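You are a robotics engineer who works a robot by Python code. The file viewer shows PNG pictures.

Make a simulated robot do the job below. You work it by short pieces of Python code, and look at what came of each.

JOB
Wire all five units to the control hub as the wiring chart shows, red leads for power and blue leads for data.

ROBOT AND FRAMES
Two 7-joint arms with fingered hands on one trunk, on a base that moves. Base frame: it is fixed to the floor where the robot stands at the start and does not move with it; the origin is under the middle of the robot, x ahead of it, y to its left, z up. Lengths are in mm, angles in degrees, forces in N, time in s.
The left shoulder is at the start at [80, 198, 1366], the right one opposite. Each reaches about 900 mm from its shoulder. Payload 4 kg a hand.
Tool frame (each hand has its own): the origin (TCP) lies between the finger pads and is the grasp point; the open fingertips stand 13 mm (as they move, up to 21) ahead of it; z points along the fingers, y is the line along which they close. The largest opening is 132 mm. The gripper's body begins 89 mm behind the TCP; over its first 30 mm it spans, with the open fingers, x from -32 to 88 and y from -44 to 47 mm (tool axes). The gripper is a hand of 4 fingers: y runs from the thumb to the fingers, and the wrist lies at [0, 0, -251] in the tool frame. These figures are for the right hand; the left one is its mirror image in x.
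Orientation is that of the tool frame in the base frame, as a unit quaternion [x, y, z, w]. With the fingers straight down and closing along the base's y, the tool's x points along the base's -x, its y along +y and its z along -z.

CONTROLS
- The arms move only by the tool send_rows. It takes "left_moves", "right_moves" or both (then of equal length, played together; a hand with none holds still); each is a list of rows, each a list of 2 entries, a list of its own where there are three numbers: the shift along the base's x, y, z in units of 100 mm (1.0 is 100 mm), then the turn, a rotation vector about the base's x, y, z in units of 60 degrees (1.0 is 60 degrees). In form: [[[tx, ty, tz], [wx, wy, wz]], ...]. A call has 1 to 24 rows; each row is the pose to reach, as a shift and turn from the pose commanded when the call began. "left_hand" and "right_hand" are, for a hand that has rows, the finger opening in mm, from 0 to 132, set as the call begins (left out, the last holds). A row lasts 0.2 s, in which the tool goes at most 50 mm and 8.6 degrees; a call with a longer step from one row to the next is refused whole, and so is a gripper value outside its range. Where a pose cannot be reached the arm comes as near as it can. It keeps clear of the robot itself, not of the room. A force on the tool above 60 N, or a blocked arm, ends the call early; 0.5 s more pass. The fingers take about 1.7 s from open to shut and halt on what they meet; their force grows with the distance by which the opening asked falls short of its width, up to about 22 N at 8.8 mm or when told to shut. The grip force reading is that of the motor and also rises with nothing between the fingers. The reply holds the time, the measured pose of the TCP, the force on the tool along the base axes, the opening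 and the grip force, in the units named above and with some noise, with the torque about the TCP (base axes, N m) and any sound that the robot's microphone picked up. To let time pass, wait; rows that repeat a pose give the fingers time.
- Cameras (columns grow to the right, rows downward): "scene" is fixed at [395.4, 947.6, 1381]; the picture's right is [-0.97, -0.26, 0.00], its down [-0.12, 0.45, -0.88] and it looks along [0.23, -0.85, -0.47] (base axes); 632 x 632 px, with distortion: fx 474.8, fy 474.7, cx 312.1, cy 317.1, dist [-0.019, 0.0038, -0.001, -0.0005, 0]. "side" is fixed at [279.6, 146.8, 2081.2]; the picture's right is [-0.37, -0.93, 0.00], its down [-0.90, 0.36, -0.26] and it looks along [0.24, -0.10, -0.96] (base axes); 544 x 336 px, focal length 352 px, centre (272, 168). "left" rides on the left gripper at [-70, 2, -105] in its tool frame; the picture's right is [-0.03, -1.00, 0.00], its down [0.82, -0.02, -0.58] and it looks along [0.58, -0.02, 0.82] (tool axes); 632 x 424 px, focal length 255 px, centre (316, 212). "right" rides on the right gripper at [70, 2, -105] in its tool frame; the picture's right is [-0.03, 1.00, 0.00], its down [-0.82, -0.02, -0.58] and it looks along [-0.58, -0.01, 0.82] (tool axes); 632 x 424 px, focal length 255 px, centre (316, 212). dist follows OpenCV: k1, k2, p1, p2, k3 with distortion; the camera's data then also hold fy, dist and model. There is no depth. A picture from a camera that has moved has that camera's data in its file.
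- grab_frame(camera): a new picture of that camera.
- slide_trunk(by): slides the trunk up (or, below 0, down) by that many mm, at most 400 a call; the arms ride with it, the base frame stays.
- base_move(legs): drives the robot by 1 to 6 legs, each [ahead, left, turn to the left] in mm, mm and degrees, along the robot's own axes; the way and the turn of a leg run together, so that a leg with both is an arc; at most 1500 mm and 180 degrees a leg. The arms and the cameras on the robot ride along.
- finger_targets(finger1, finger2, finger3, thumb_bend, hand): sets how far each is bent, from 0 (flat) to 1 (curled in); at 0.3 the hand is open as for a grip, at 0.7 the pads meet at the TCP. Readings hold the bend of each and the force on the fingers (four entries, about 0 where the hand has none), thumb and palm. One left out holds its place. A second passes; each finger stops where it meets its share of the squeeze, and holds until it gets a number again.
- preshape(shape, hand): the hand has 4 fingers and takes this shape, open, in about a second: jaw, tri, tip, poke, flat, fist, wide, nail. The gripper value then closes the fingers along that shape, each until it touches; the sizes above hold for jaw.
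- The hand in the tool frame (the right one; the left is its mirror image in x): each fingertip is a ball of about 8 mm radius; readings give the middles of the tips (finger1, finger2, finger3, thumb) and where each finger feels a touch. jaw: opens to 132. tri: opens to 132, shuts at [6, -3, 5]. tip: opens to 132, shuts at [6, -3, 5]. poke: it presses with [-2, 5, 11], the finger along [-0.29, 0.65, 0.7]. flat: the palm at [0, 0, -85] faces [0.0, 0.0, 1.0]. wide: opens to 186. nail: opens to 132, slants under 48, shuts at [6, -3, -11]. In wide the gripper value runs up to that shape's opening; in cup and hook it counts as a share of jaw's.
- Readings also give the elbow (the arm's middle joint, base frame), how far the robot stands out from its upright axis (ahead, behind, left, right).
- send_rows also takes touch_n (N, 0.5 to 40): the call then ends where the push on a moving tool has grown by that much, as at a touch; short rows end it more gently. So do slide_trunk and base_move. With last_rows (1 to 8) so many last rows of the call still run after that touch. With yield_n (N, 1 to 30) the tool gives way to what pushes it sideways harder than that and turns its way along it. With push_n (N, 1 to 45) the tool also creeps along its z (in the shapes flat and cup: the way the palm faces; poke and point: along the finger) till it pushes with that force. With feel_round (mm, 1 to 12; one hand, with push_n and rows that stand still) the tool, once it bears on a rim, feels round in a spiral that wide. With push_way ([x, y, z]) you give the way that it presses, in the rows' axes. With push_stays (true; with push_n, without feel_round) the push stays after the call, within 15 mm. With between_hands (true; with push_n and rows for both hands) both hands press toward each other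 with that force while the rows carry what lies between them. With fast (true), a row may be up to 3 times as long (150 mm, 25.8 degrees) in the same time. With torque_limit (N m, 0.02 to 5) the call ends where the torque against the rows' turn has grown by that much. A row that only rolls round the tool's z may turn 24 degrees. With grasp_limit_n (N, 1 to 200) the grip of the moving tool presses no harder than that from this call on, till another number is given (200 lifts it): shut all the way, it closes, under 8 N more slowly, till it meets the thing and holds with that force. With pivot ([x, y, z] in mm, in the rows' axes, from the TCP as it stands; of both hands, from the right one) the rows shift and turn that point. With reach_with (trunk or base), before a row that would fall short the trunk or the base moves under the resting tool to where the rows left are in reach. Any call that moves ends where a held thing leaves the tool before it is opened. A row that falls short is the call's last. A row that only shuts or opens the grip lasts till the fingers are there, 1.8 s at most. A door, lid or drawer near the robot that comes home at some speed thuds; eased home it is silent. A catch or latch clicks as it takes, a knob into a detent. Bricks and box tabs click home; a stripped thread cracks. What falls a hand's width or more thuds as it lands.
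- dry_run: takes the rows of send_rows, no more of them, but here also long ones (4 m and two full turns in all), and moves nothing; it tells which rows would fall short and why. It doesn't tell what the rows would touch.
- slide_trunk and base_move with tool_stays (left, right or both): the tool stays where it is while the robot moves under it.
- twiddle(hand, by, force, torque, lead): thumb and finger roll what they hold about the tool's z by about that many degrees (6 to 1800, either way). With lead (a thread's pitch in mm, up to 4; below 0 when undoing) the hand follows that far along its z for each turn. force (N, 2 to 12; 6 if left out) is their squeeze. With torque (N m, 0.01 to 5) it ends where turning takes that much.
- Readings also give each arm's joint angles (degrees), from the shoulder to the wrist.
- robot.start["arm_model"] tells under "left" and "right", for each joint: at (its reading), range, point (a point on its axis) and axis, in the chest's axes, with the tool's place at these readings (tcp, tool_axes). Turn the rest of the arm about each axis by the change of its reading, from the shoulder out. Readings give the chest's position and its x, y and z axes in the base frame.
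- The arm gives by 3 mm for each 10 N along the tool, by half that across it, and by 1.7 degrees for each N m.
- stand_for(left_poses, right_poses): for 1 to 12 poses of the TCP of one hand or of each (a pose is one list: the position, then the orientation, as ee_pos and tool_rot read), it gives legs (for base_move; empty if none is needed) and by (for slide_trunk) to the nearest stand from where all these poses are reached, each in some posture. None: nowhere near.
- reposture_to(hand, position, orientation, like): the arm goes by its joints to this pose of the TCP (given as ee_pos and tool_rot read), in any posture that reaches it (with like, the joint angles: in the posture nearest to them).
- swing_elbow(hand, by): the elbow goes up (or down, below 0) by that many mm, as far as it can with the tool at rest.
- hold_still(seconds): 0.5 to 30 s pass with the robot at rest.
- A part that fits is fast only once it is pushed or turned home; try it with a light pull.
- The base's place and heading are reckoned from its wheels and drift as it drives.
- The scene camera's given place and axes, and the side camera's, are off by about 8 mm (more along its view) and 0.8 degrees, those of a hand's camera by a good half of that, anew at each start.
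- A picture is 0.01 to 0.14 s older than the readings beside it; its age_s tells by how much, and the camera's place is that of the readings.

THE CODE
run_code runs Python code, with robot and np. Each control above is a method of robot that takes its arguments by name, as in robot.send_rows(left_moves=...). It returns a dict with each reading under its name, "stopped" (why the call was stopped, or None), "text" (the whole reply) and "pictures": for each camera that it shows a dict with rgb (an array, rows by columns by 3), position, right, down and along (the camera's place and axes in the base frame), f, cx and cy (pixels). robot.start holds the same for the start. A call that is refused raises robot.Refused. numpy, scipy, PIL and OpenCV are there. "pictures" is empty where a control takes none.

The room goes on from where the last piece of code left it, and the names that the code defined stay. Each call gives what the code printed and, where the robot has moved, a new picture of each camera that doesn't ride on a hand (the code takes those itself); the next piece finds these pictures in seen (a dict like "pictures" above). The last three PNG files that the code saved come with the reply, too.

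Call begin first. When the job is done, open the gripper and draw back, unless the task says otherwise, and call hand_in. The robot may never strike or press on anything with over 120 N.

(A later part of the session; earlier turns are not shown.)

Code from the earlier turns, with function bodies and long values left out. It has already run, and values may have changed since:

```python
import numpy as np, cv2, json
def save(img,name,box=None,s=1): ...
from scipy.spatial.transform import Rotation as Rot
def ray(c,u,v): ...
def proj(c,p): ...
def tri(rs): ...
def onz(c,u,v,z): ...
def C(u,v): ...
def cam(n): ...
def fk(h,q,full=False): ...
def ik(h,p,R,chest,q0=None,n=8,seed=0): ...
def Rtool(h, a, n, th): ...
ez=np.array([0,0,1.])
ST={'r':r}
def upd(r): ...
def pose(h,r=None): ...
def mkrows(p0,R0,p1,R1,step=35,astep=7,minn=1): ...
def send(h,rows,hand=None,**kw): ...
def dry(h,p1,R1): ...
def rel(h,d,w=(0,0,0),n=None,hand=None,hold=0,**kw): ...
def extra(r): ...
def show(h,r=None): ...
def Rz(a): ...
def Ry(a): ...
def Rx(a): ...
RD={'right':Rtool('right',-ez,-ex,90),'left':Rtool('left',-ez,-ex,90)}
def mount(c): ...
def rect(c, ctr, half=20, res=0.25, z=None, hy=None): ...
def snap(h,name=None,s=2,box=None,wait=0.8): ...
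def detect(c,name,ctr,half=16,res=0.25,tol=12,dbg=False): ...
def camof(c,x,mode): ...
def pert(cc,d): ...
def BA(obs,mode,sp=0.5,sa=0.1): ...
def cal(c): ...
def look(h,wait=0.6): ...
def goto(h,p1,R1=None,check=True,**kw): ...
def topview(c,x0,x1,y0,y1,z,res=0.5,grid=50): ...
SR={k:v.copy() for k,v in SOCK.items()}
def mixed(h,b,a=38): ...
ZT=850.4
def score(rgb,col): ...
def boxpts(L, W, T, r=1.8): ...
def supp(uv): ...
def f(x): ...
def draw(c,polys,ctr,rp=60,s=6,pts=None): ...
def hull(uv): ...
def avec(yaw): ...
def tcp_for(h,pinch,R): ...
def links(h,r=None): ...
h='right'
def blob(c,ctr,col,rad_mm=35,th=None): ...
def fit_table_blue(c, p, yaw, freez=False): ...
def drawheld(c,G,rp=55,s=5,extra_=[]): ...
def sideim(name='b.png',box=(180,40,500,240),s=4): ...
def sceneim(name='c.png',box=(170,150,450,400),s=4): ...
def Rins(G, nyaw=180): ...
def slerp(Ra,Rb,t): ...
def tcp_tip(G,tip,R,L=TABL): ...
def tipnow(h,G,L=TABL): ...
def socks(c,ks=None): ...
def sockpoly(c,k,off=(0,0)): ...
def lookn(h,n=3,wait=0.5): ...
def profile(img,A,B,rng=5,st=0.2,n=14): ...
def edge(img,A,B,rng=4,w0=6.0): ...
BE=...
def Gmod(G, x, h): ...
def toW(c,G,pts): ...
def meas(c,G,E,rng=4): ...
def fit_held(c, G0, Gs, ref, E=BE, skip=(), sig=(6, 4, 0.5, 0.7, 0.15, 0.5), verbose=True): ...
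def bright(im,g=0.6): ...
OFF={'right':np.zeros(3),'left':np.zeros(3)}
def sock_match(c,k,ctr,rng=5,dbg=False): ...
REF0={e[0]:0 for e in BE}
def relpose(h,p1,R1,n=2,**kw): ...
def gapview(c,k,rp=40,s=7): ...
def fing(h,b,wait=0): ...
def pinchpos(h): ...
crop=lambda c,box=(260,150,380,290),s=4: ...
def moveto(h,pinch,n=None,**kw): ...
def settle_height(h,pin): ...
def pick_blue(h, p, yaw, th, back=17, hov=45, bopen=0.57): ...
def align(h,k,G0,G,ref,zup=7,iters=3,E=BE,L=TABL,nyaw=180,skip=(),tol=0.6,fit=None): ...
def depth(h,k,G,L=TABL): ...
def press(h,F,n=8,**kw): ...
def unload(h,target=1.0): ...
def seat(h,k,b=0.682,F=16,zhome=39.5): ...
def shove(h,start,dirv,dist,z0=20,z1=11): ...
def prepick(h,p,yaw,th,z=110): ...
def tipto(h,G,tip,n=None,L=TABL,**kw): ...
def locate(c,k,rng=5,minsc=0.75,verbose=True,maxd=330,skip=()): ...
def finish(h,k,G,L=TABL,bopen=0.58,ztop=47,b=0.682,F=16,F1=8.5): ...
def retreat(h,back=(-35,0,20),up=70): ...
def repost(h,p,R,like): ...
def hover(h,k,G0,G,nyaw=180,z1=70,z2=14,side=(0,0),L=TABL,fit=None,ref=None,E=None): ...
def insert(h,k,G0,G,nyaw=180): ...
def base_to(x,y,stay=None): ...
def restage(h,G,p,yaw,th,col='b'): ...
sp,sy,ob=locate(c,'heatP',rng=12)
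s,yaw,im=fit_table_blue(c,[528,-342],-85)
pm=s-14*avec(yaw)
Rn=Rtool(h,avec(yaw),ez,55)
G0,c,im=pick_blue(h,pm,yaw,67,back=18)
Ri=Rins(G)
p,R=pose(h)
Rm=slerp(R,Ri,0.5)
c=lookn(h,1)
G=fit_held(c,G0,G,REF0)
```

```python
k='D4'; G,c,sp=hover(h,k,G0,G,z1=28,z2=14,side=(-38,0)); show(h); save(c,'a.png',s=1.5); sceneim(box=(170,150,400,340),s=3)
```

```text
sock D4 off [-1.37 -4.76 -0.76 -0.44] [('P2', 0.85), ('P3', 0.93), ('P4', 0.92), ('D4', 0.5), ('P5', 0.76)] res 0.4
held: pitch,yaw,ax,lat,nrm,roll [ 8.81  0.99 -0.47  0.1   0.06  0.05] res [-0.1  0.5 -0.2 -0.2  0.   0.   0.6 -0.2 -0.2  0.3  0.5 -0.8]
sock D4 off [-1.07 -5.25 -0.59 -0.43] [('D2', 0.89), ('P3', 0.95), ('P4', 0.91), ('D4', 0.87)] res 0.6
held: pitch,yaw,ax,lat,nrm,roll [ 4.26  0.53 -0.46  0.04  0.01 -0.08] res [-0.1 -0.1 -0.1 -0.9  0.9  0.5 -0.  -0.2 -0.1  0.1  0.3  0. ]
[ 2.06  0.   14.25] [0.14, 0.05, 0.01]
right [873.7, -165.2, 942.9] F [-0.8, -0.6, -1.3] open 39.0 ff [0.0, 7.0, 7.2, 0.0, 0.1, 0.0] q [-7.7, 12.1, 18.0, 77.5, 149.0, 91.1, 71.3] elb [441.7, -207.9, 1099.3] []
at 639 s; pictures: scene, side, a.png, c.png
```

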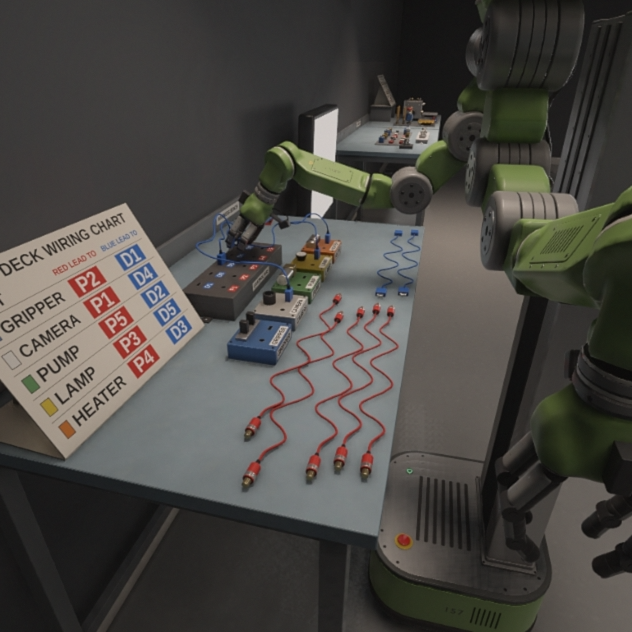

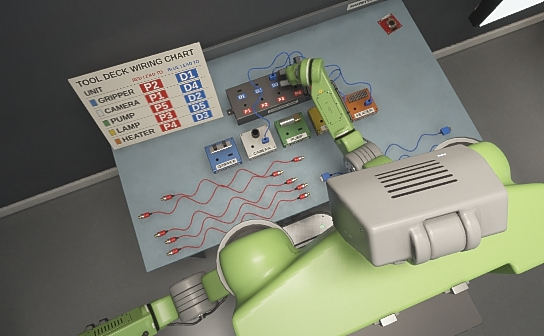

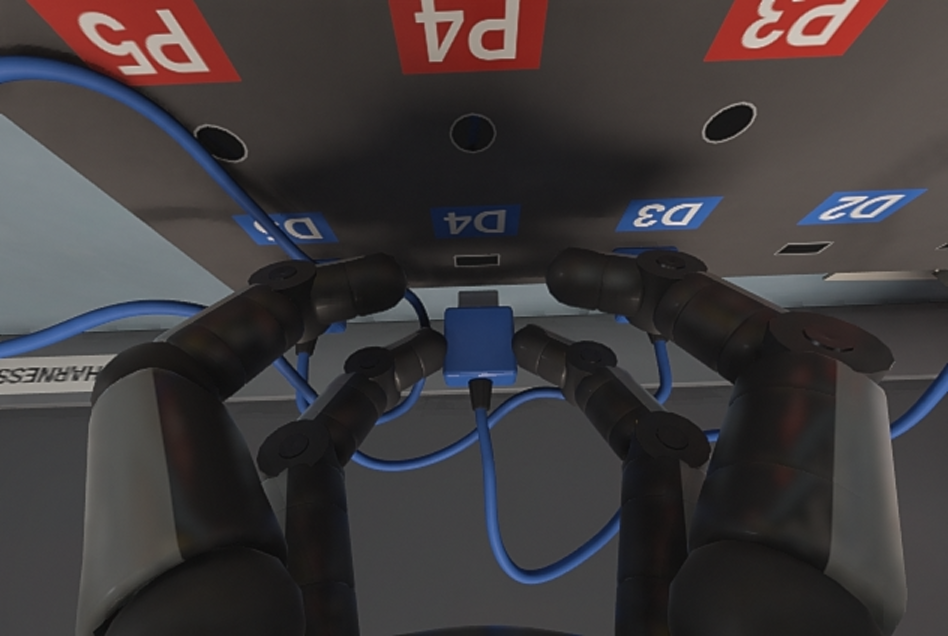

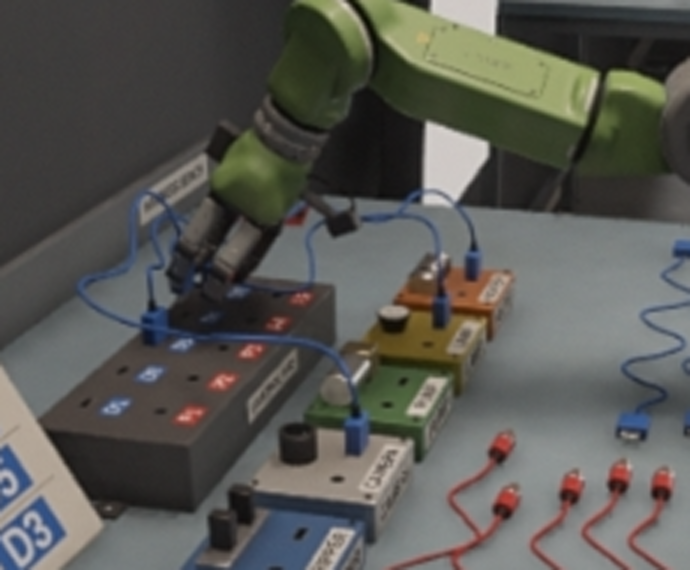

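```python
G,c,sp=align(h,k,G0,G,REF0,zup=8,iters=1,tol=0.8); c=lookn(h,4); G=fit_held(c,G0,G,REF0)
m=meas(c,G,BE); print({k_:(round(v[3],1),round(float(v[2]),2)) for k_,v in m.items()})
save(bright(drawheld(c,G,50,8),0.5),'a.png')
```

```text
held: pitch,yaw,ax,lat,nrm,roll [ 4.28  0.53 -0.46  0.04  0.01 -0.07] res [-0.1 -0.1 -0.  -0.9  0.9  0.5 -0.  -0.2 -0.   0.1  0.2 -0. ]
  err [ 1.96  0.02 14.3 ] angle 4.62 n ['D2', 'P3', 'P4', 'D4']
held: pitch,yaw,ax,lat,nrm,roll [ 4.    0.63  0.03  0.05  0.05 -0.03] res [ 0.1  0.2 -0.3 -0.1  0.2 -0.4  0.2 -0.2 -0.1  0.1  0.5 -0.7]
  err [-0.28 -0.39  8.04] angle 0.37 n ['D2', 'P3', 'P4', 'D4']
held: pitch,yaw,ax,lat,nrm,roll [ 3.96  0.64  0.05  0.05  0.05 -0.02] res [ 0.1  0.3 -0.3 -0.1  0.2 -0.3  0.2 -0.2 -0.   0.   0.6 -0.8]
{'tip': (0.1, 0.55), 'tl': (0.3, 0.27), 'tr': (-0.3, 0.34), 'shl': (-0.1, 1.28), 'shr': (0.2, 1.24), 'shm': (-0.3, 0.28), 'fl': (0.2, 1.13), 'fr': (-0.2, 1.09), 'bl': (-0.0, 0.52), 'br': (0.0, 0.6), 'rl': (0.6, 0.22), 'rr': (-0.8, 0.29)}
at 641 s; pictures: scene, side, a.png
```

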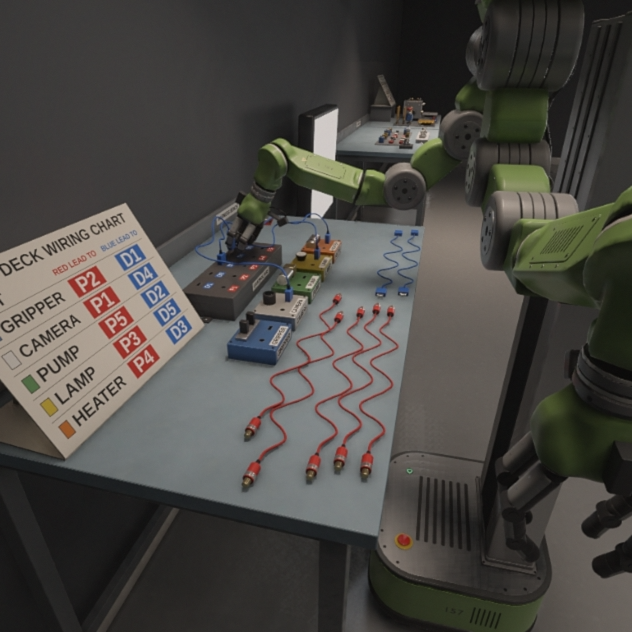

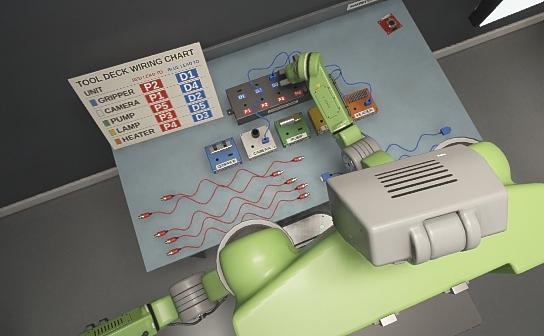

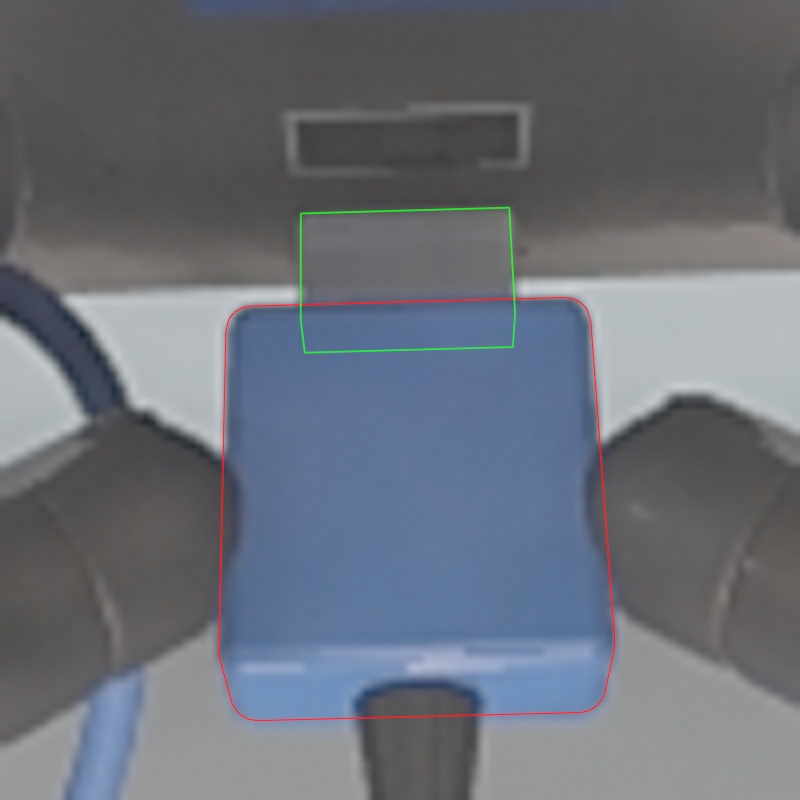

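```python
press(h,5,n=14); e,c,sp=depth(h,k,G); save(bright(drawheld(c,G,50,4)),'b.png')
if e[2]<-2.6: ok=finish(h,k,G,bopen=0.592); save(look(h,0),'c.png')
```

```text
press 5 None []
  tip-sock [ 0.38 -0.14 -3.4 ] F [-0.86, 0.4, 4.57] ff [0.1, 8.5, 8.2, 0.0, 0.0, 0.0] n 4
  press 8.5 None []
  tip-sock [ 0.56  0.17 -5.43] F [-1.41, -0.4, 7.61] ff [0.1, 8.6, 9.0, 0.0, 0.0, 0.0] n 4
  over top [-0.07  0.14 46.99]
  tips [[-17.5, 11.2, 4.8], [-18.7, -12.1, 5.5]] [0.0, 0.0]
  press 5 None []
  press 16 None ['heard: snap']
  pinch-sock [ 1.49  0.74 38.05] F [-2.44, 1.45, 16.14] [0.0, 10.3, 5.9, 0.0, 0.0, 0.0] ['heard: snap']
STOPPED stopped in row 2 (right hand): the held thing left the tool; the commanded pose is now the measured one
STOPPED stopped in row 1 (right hand): the held thing left the tool; the commanded pose is now the measured one
seated True
at 665 s; pictures: scene, side, b.png, a.png, c.png
```

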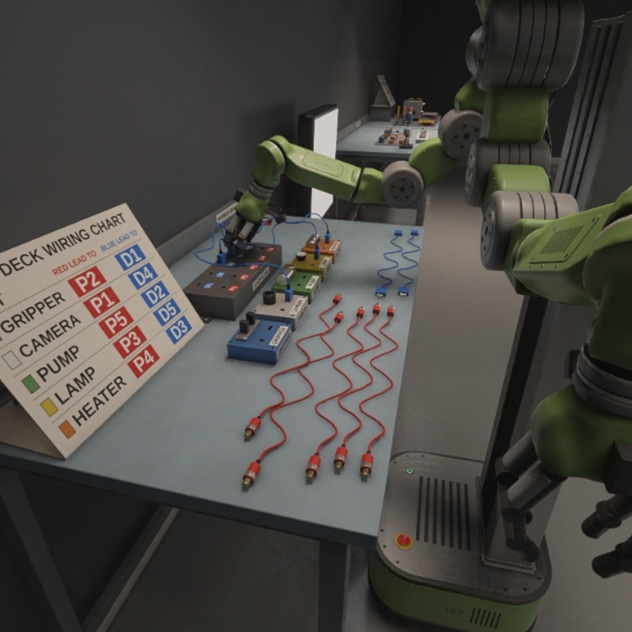

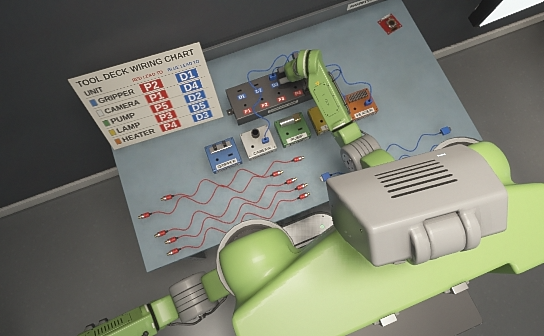

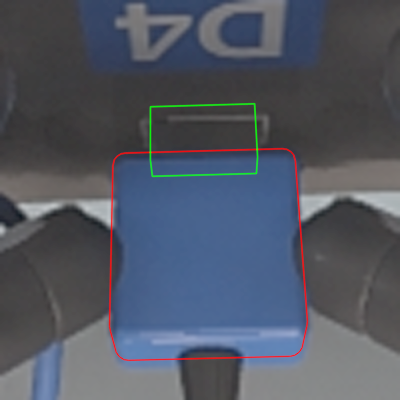

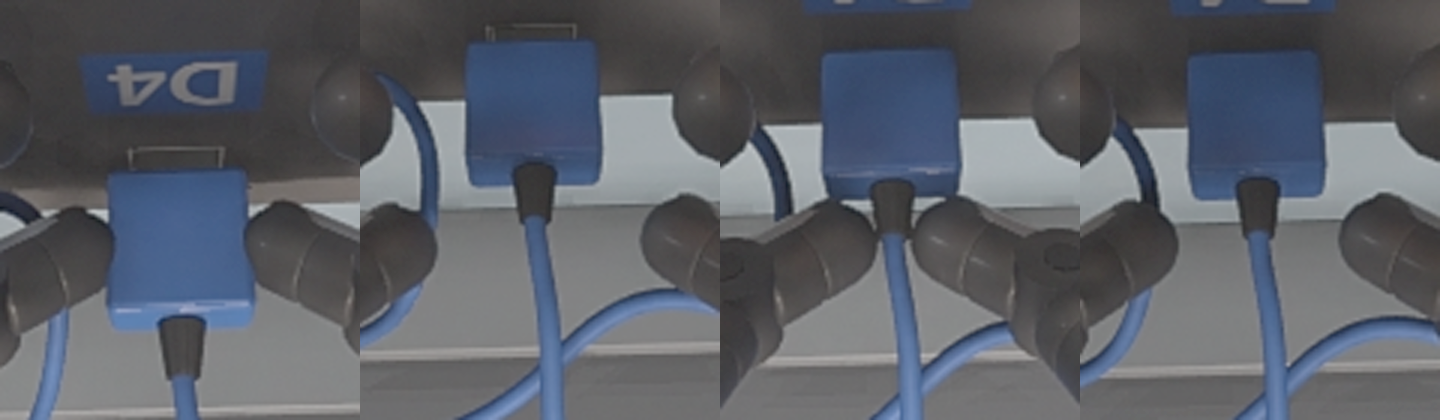

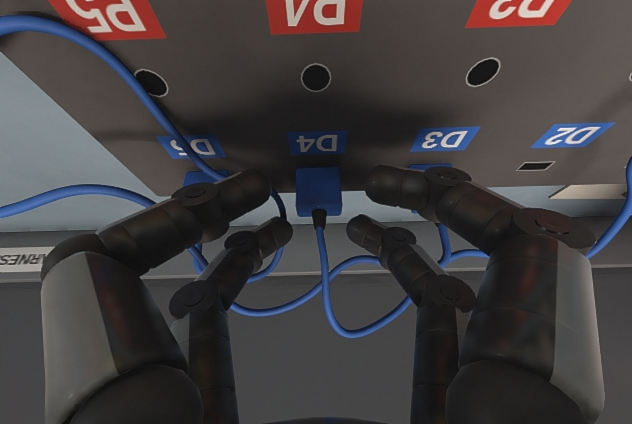

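```python
retreat(h,(-50,0,15),110); c=look(h); save(c,'a.png')
goto(h,[680,-220,1100],Ry(-35)@RD[h]); base_to(120,-180,stay='right')
repost(h,[580,-200,1100],Rtool(h,avec(100),ez,45),[1,-19,57,60,103,-114,18])
fing(h,0.685); goto(h,tcp_for(h,[520,-145,1000],RD[h]),RD[h]); goto(h,tcp_for(h,[500,-145,930],RD[h]),RD[h]); c=look(h); show(h)
sp,sy,ob=locate(c,'pumpD',rng=12); OFF[h]=sp-SR['pumpD']
s4,y4,im=fit_table_blue(c,[490,-141],90); save(c,'b.png'); sceneim(box=(170,150,400,340),s=3)
```

```text
base [120.5, -185.4, -0.0] None []
ik (np.float64(0.0), 14, array([  -0.,  -17.,   81.,   49.,  110., -148.,   71.]))
right [579.4, -199.6, 1099.3] F [0.1, -0.2, 0.2] open 39.0 ff [0.0, 0.1, 0.0, 0.0, 0.1, 0.0] q [-0.5, -13.4, 70.7, 60.3, 116.7, -154.7, 80.5] elb [321.8, -380.4, 1166.3] []
right [480.5, -145.6, 933.8] F [0.0, -0.3, 0.1] open 38.8 ff [0.0, 0.0, 0.0, 0.0, 0.0, 0.1] q [-39.9, -18.7, 50.9, 78.8, 56.9, -144.0, 6.8] elb [250.7, -339.2, 1109.5] []
sock pumpD off [-1.18 -2.81 -1.19 -0.27] [('pumpP', 0.94), ('pumpD', 0.92), ('lampP', 0.97)] res 0.7
plug [ 488.28 -128.18  856.4 ] yaw 89.6 off 0.13 rms 0.25
at 687 s; pictures: scene, side, a.png, b.png, c.png
```

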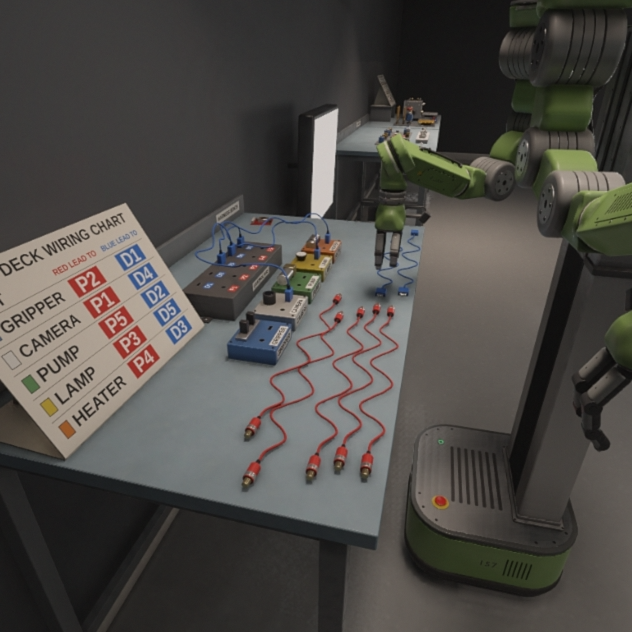

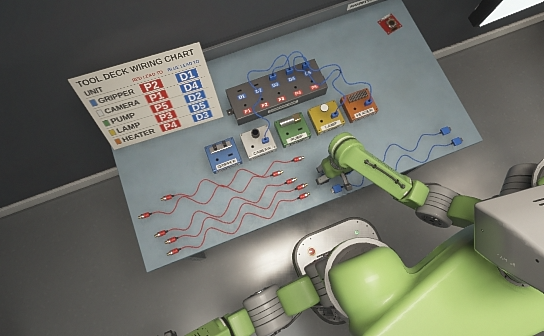

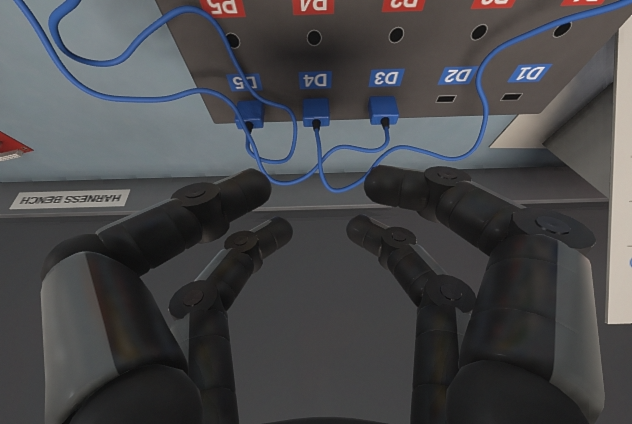

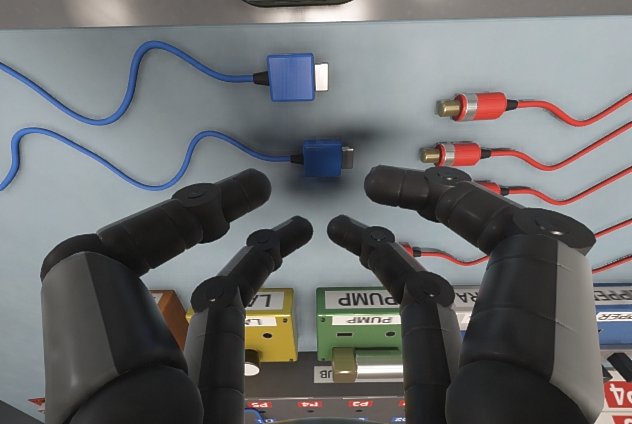

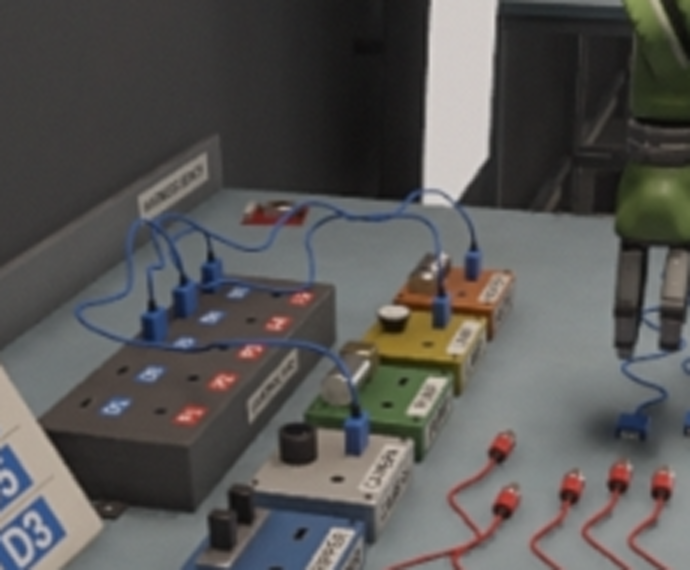

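```python
shove(h,[464.5,-146],[1,0],46,z0=14); moveto(h,pinchpos(h)+[20,0,0]); fing(h,0.57); c=look(h)
s,yaw,im=fit_table_blue(c,[532,-142],75); pm=s-14*avec(yaw)
assert 50<yaw<100 and 515<pm[0]<560
moveto(h,pinchpos(h)+[0,0,50]); prepick(h,pm,yaw,62)
G0,c,im=pick_blue(h,pm,yaw,62,back=18); G=G0; show(h); save(im,'b.png')
moveto(h,pinchpos(h)+[0,0,60]); Ri=Rins(G); p,R=pose(h)
Rm=slerp(R,Ri,0.55); goto(h,tcp_tip(G,[590,-110,960],Rm),Rm,step=20)
k='pumpD'; G,c,sp=hover(h,k,G0,G); show(h); save(c,'a.png')
```

```text
shoved to [ 510.2  -146.01  861.6 ] [0.1, 0.2, 0.1, 0.1, 0.0, 0.0]
plug [ 534.72 -126.86  856.4 ] yaw 70.7 off 0.1 rms 0.26
plug [ 534.85 -125.88  856.4 ] yaw 71.5 off -0.44 rms 0.29
plug [ 535.96 -125.66  856.4 ] yaw 71.3 off 0.0 rms 0.25
pinch height 9.5 ff [0.1, 0.0] off xy [-0.92 -0.21]
grip [7.0, 6.9] [[-17.6, 18.6, 3.8], [-18.1, -18.8, 3.8]] [-0.09, -0.02, 0.06]
plug [ 534.03 -128.31  856.4 ] yaw 71.4 off -0.05 rms 0.53
right [530.6, -139.1, 878.1] F [-0.5, 0.0, 0.2] open 38.6 ff [0.0, 7.0, 6.9, 0.0, 0.1, 0.1] q [-6.5, -33.5, 41.4, 72.2, 84.5, -74.5, 23.8] elb [164.7, -384.9, 1085.4] []
sock pumpD off [-0.11 -2.44 -0.23 -0.46] [('D1', 0.87), ('camP', 0.98), ('P2', 0.78), ('pumpP', 0.96), ('pumpD', 0.93), ('lampP', 0.98), ('P5', 0.78)] res 0.5
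held: pitch,yaw,ax,lat,nrm,roll [ 6.65 -0.26 -0.56 -0.06  0.04 -0.02] res [-0.3  0.9 -0.3  0.1 -0.1 -0.2  0.1 -0.5 -0.2  0.5  1.4 -1. ]
sock pumpD off [ 0.13 -3.13  0.07 -0.54] [('P1', 0.84), ('pumpD', 0.65), ('P4', 0.81)] res 0.5
held: pitch,yaw,ax,lat,nrm,roll [ 1.73 -0.57  0.04 -0.09 -0.01 -0.01] res [ 0.   1.1 -0.2 -0.6  0.8  0.1  0.1 -0.5  0.2 -0.2  1.6 -2.3]
[ 1.56  0.08 14.65] [-0.12, 0.25, -0.25]
right [662.2, -120.8, 918.7] F [0.0, 0.4, 0.0] open 38.6 ff [0.0, 7.1, 7.0, 0.1, 0.0, 0.1] q [-39.3, -4.9, 36.6, 70.9, 4.4, -90.1, -23.2] elb [282.1, -312.5, 1095.1] []
at 725 s; pictures: scene, side, b.png, a.png
```

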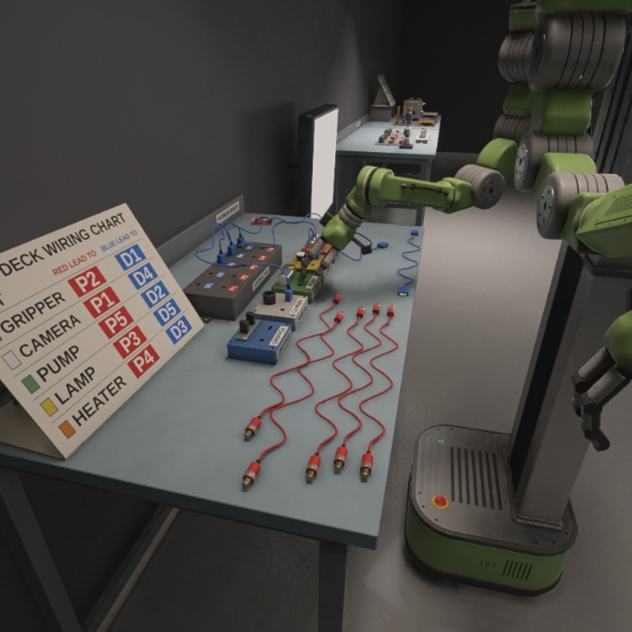

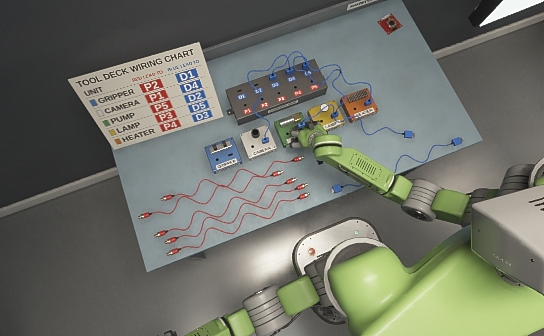

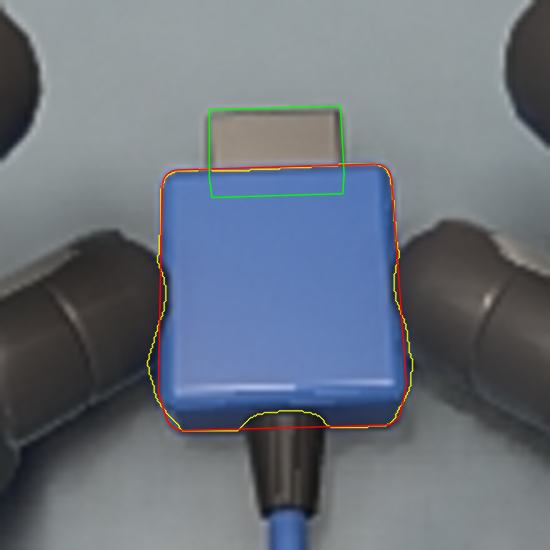

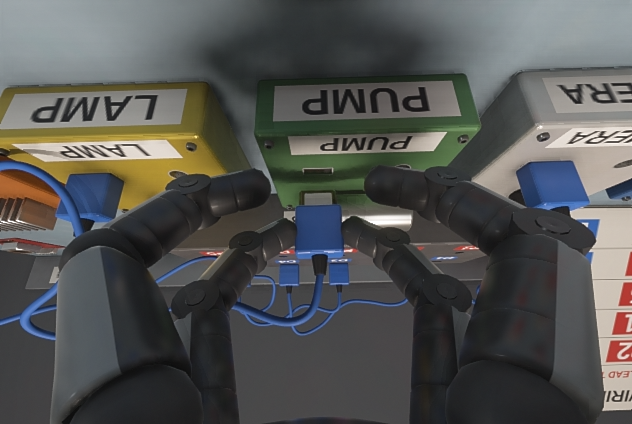

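```python
G,ok=insert(h,k,G0,G)
if ok:
    retreat(h,(-40,5,15),70)
    goto(h,[590,-440,1030],Ry(-5)@RD[h]); c=look(h); save(topview(c,440,760,-600,-240,858,0.55),'c.png'); show(h)
```

```text
held: pitch,yaw,ax,lat,nrm,roll [ 2.06 -0.67 -0.07 -0.09  0.    0.01] res [ 0.   1.2 -0.2 -0.7  0.9  0.   0.1 -0.5  0.3 -0.1  1.5 -0.8]
  err [ 1.4   0.15 14.71] angle 4.77 n ['P1', 'pumpD', 'P4']
held: pitch,yaw,ax,lat,nrm,roll [ 1.32  0.27  0.03 -0.04  0.01 -0.01] res [ 0.  -0.   0.3 -0.1  0.1 -0.1  0.1  0.5  0.1 -0.3  1.3 -1.3]
  err [ 1.09 -0.61  5.39] angle 0.99 n ['P1', 'pumpD', 'P3', 'P4']
held: pitch,yaw,ax,lat,nrm,roll [ 1.39  0.33  0.04 -0.04  0.01 -0.01] res [ 0.   0.   0.2 -0.1  0.2 -0.   0.1  0.6  0.1 -0.3  1.3 -1.3]
  err [-0.62 -0.3   6.  ] angle 0.99 n ['P1', 'P3', 'P4']
  press 5 None []
  tip-sock [-0.93  1.42 -3.39] F [-0.19, -0.23, 4.6] ff [0.0, 7.8, 8.5, 0.0, 0.0, 0.0] n 2
  press 8.5 None []
  tip-sock [ 0.55  1.61 -6.08] F [-0.98, -0.34, 6.92] ff [0.0, 8.4, 8.9, 0.1, 0.0, 0.0] n 2
  over top [-0.12 -1.23 47.56]
  tips [[-18.2, 11.8, 6.0], [-18.6, -11.4, 5.6]] [0.1, 0.1]
  press 5 None []
  press 16 None ['heard: snap']
  pinch-sock [ 0.92  1.69 37.64] F [-0.37, 1.87, 15.8] [0.0, 4.7, 12.0, 0.0, 0.0, 0.1] ['heard: snap']
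STOPPED stopped in row 2 (right hand): the held thing left the tool; the commanded pose is now the measured one
seated True
right [589.4, -438.0, 1029.7] F [0.3, 0.1, 0.6] open 39.1 ff [0.0, 0.1, 0.0, 0.0, 0.1, 0.0] q [9.4, -24.0, 76.5, 66.6, 64.0, -151.2, -36.1] elb [285.4, -392.3, 1164.0] []
at 756 s; pictures: scene, side, b.png, a.png, c.png
```

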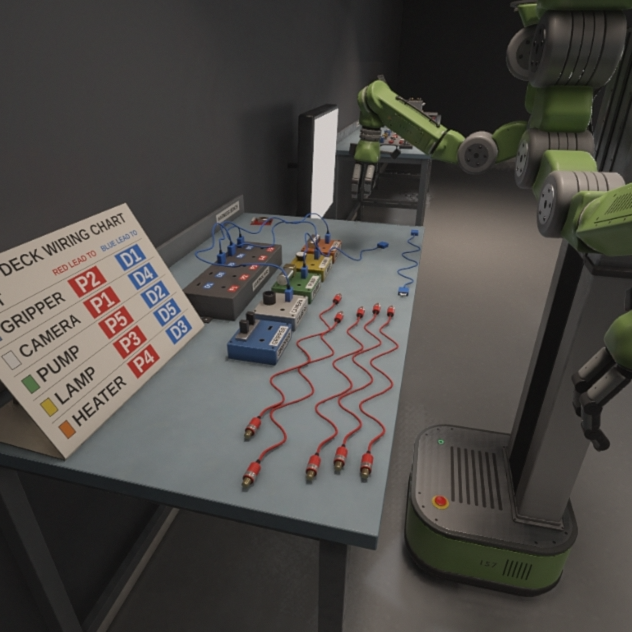

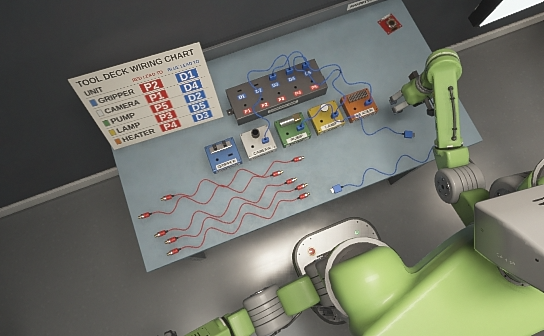

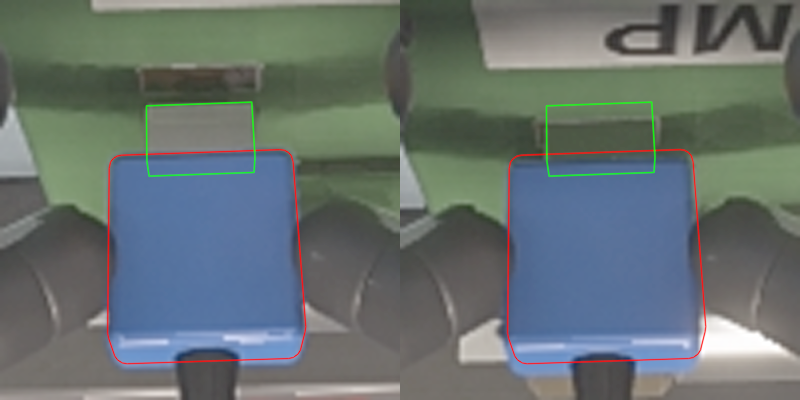

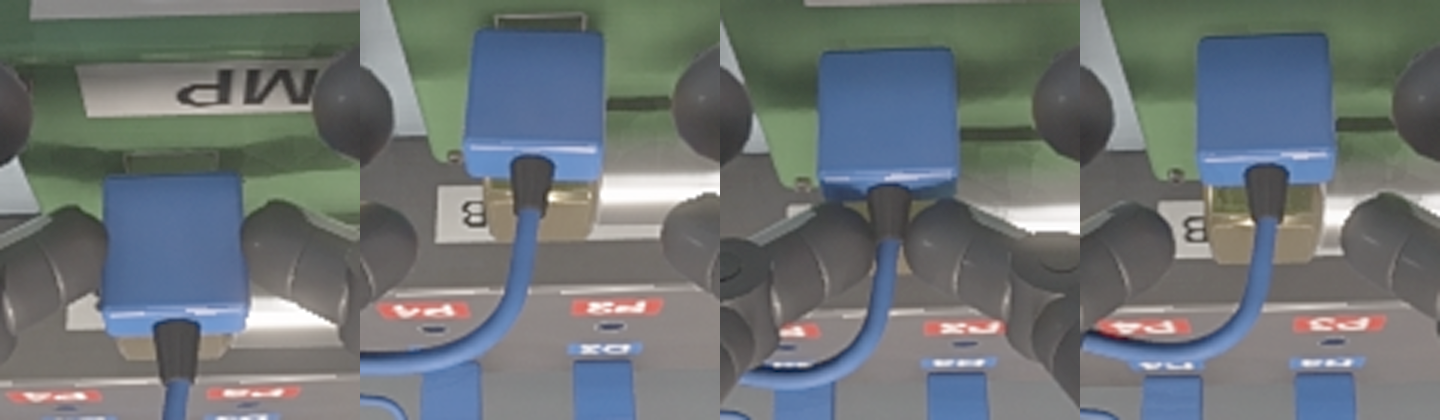

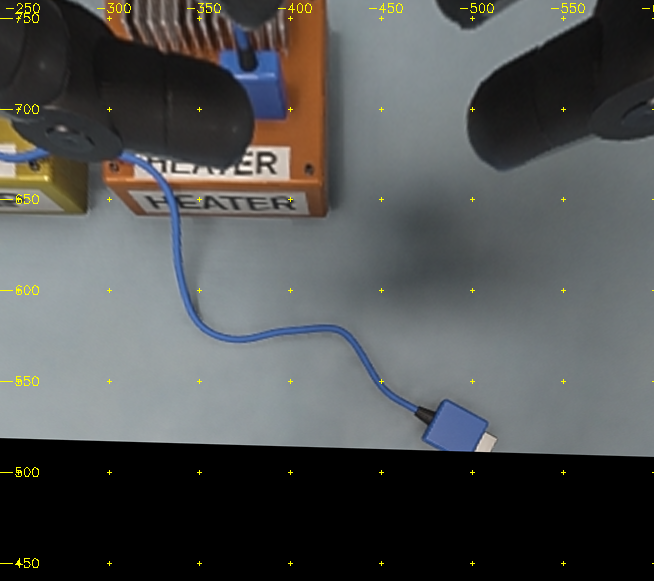

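```python
goto(h,[590,-400,1085],Ry(-35)@RD[h]); base_to(130,-60,stay='right')
repost(h,[540,-470,1090],Rtool(h,avec(-100),ez,45),[10,-20,60,70,90,110,-40])
pm=np.array([524,-491.]); yaw=-115
Rn=Rtool(h,avec(yaw),ez,15); goto(h,tcp_for(h,[pm[0],pm[1],ZT+100],Rn),Rn)
G,c,im=pick_blue(h,pm,yaw,15,back=15,bopen=0.57)
restage(h,G,[535,-480],-72,15); c=look(h); s,yaw,im=fit_table_blue(c,[535,-482],-88); save(c,'a.png'); show(h); pm=s-14*avec(yaw)
```

```text
base [122.0, -177.4, -0.1] None ['cut short: leg 1']
ik (np.float64(0.1), 0, array([-11., -32.,  95.,  46.,  57., 164., -73.]))
right [536.2, -531.9, 1130.4] F [0.5, 0.6, 0.5] open 39.1 ff [0.1, 0.0, 0.0, 0.0, 0.1, 0.0] q [-12.2, 14.9, -12.1, 133.8, -22.1, -144.8, 173.5] elb [287.6, -350.4, 1027.1] []
Traceback (most recent call last):
  File "code88", line 5, in <module>
    Rn=Rtool(h,avec(yaw),ez,15); goto(h,tcp_for(h,[pm[0],pm[1],ZT+100],Rn),Rn)
                                 ~~~~^^^^^^^^^^^^^^^^^^^^^^^^^^^^^^^^^^^^^^^^^
  File "code14", line 16, in goto
    if not t.startswith('every'): raise RuntimeError('dry: '+t)
                                  ^^^^^^^^^^^^^^^^^^^^^^^^^^^^^
RuntimeError: dry: right hand would fall short: row 1, 2, 3, 4, 5, 6, 7, 8, 9 (row 1: joint 7 at its end (1 is at the shoulder); short by 19.0 mm and 8.0 degrees; another posture of the arm reaches the last pose; with reach_with the robot looks for a place from which the rows are in reach)
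right fingertips at the last pose, as now bent (base frame): [[486.0, -508.0, 974.0], [503.0, -482.0, 949.0], [544.0, -502.0, 950.0], [535.0, -531.0, 974.0]]
at 766 s; pictures: scene, side
```

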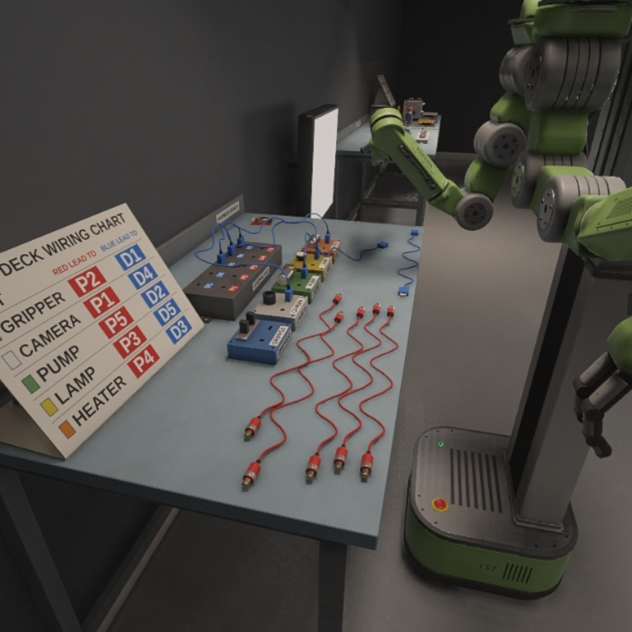

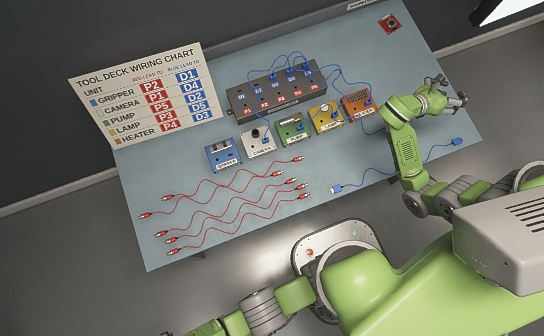

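```python
def repost(h,p,R,like,minmg=12):
    ch=np.array(ST['r']['chest position']); s_=ik(h,np.array(p,float),R,ch,q0=np.array(like,float),n=1)[0]; print('ik',s_)
    assert s_[0]<1 and s_[1]>=minmg
    r=upd(robot.reposture_to(hand=h,position=[float(x) for x in p],orientation=[float(x) for x in Rot.from_matrix(R).as_quat()],like=[float(x) for x in s_[2]])); show(h)
    assert np.linalg.norm(pose(h)[0]-p)<8
    return r
base_to(125,-50); show(h)
repost(h,[570,-500,1070],Rtool(h,avec(-85),ez,50),[10,-20,60,70,90,110,-40])
```

```text
base [121.8, -47.2, -0.1] None []
right [539.0, -405.2, 1129.3] F [-0.4, 0.9, 0.2] open 39.1 ff [0.0, 0.0, 0.1, 0.0, 0.0, 0.0] q [-12.1, 14.9, -12.1, 133.7, -22.2, -144.6, 173.4] elb [290.4, -221.5, 1028.1] []
ik (np.float64(0.0), 26, array([ 11., -25.,  69.,  76.,  90., 121., -75.]))
right [571.1, -498.7, 1070.5] F [-0.3, -0.2, -0.1] open 39.1 ff [0.0, 0.1, 0.0, 0.0, 0.0, 0.0] q [10.6, 13.9, -7.0, 122.7, 82.2, 132.0, -88.5] elb [300.1, -264.6, 1064.3] []
at 774 s; pictures: scene, side
```

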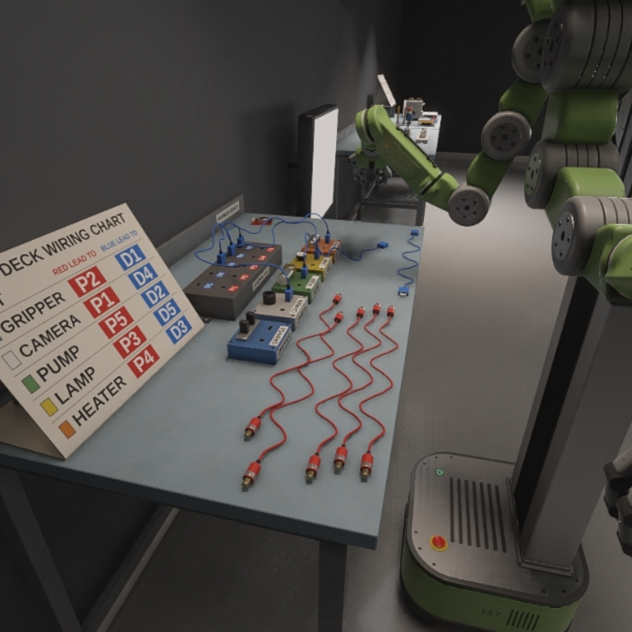

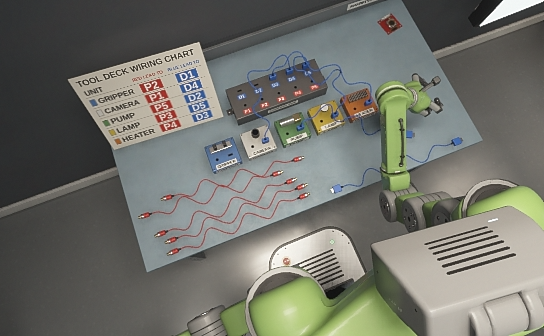

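```python
upd(robot.swing_elbow(hand=h,by=60)); show(h)
pm=np.array([524,-491.]); yaw=-115
Rn=Rtool(h,avec(yaw),ez,15); goto(h,tcp_for(h,[pm[0],pm[1],ZT+100],Rn),Rn)
G,c,im=pick_blue(h,pm,yaw,15,back=15,bopen=0.57)
restage(h,G,[535,-480],-72,15); c=look(h); s,yaw,im=fit_table_blue(c,[535,-482],-88); save(c,'a.png'); show(h); pm=s-14*avec(yaw)
```

```text
right [571.4, -498.8, 1070.3] F [0.2, -0.4, -0.2] open 39.1 ff [0.0, 0.0, 0.0, 0.0, 0.1, 0.0] q [10.6, 14.0, -7.0, 122.6, 82.2, 132.0, -88.4] elb [300.1, -264.6, 1064.3] []
plug [ 515.89 -505.5   856.4 ] yaw -118.8 off -0.31 rms 0.24
plug [ 515.94 -505.49  856.4 ] yaw -118.5 off -0.05 rms 0.24
STOPPED stopped in row 2 (right hand): the force on the tool changed by as much as was asked; the commanded pose now lies on the row's line, as far along as the tool got
pinch height 11.0 ff [0.0, 0.0] off xy [ 1.67 -0.49]
grip [7.0, 7.1] [[-17.4, 18.6, 5.7], [-17.6, -18.1, 4.0]] [-0.13, -0.04, -0.16]
plug [ 517.43 -505.51  856.4 ] yaw -118.3 off -0.18 rms 0.43
plug [ 533.8  -497.03  856.4 ] yaw -93.0 off -0.16 rms 0.27
right [540.5, -494.8, 904.0] F [-0.6, 0.3, -0.4] open 39.0 ff [0.0, 0.0, 0.0, 0.0, 0.0, 0.0] q [30.9, 7.1, -1.8, 107.9, 125.1, 126.7, -96.7] elb [265.1, -281.7, 1062.1] []
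at 795 s; pictures: scene, side, a.png
```

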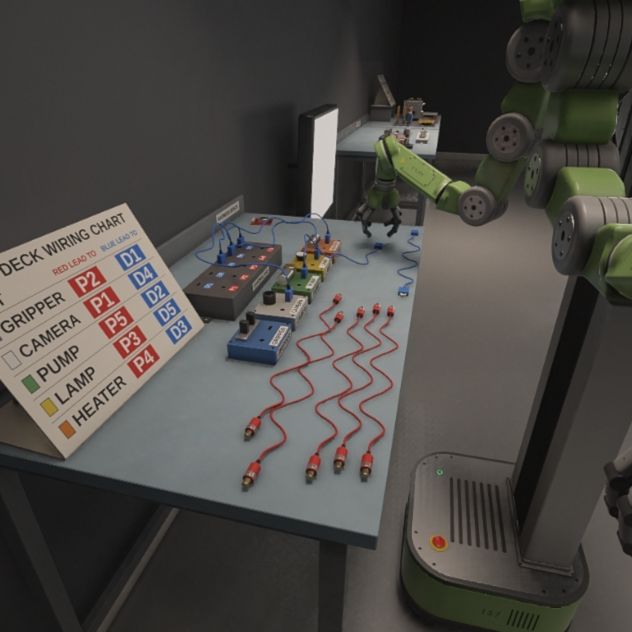

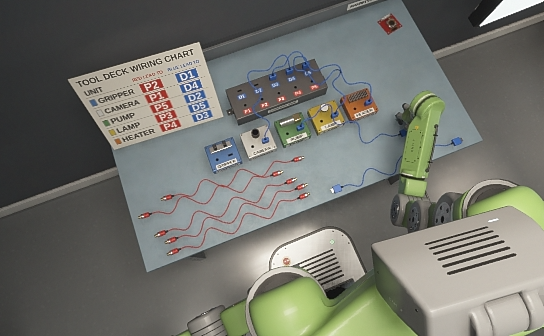

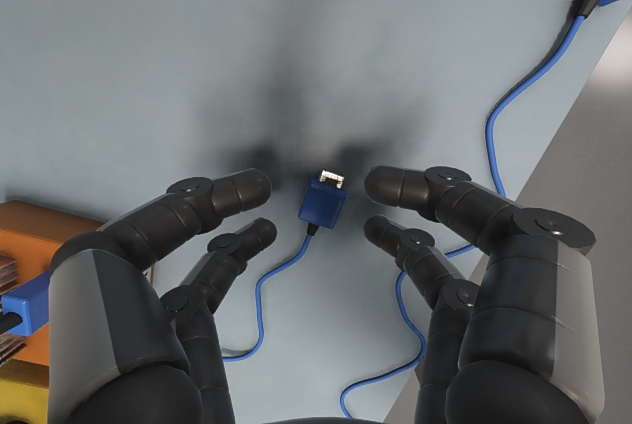

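```python
moveto(h,pinchpos(h)+[0,0,50]); prepick(h,pm,yaw,67)
G0,c,im=pick_blue(h,pm,yaw,67,back=18); G=G0; show(h); save(im,'b.png')
moveto(h,pinchpos(h)+[0,5,60]); Ri=Rins(G); p,R=pose(h)
Rm=slerp(R,Ri,0.5); goto(h,tcp_tip(G,[560,-330,1010],Rm),Rm,step=25)
goto(h,tcp_tip(G,[590,-90,1050],Ri),Ri,step=25); c=lookn(h,1); save(c,'a.png'); sceneim(box=(170,130,400,340),s=3); show(h)
```

```text
plug [ 532.79 -496.86  856.4 ] yaw -93.3 off -0.15 rms 0.22
plug [ 532.52 -496.82  856.4 ] yaw -93.4 off 0.0 rms 0.21
pinch height 9.4 ff [0.1, 0.1] off xy [1.04 0.05]
grip [7.1, 7.0] [[-17.7, 18.7, 4.1], [-18.7, -18.0, 4.2]] [-0.08, -0.39, -0.29]
plug [ 533.07 -496.2   856.4 ] yaw -93.8 off 0.23 rms 0.38
right [534.9, -481.9, 878.6] F [0.5, -0.1, 1.3] open 38.9 ff [0.1, 7.1, 7.0, 0.0, 0.1, 0.0] q [1.1, 7.4, -11.2, 85.8, 78.4, 108.1, -26.3] elb [248.6, -245.8, 1054.4] []
right [567.5, -91.0, 1073.5] F [0.1, 0.0, -0.1] open 38.9 ff [0.0, 7.3, 7.2, 0.0, 0.0, 0.0] q [-29.9, -26.7, 64.6, 94.8, 108.5, 146.7, 53.9] elb [255.1, -214.6, 1125.0] []
at 815 s; pictures: scene, side, b.png, a.png, c.png
```

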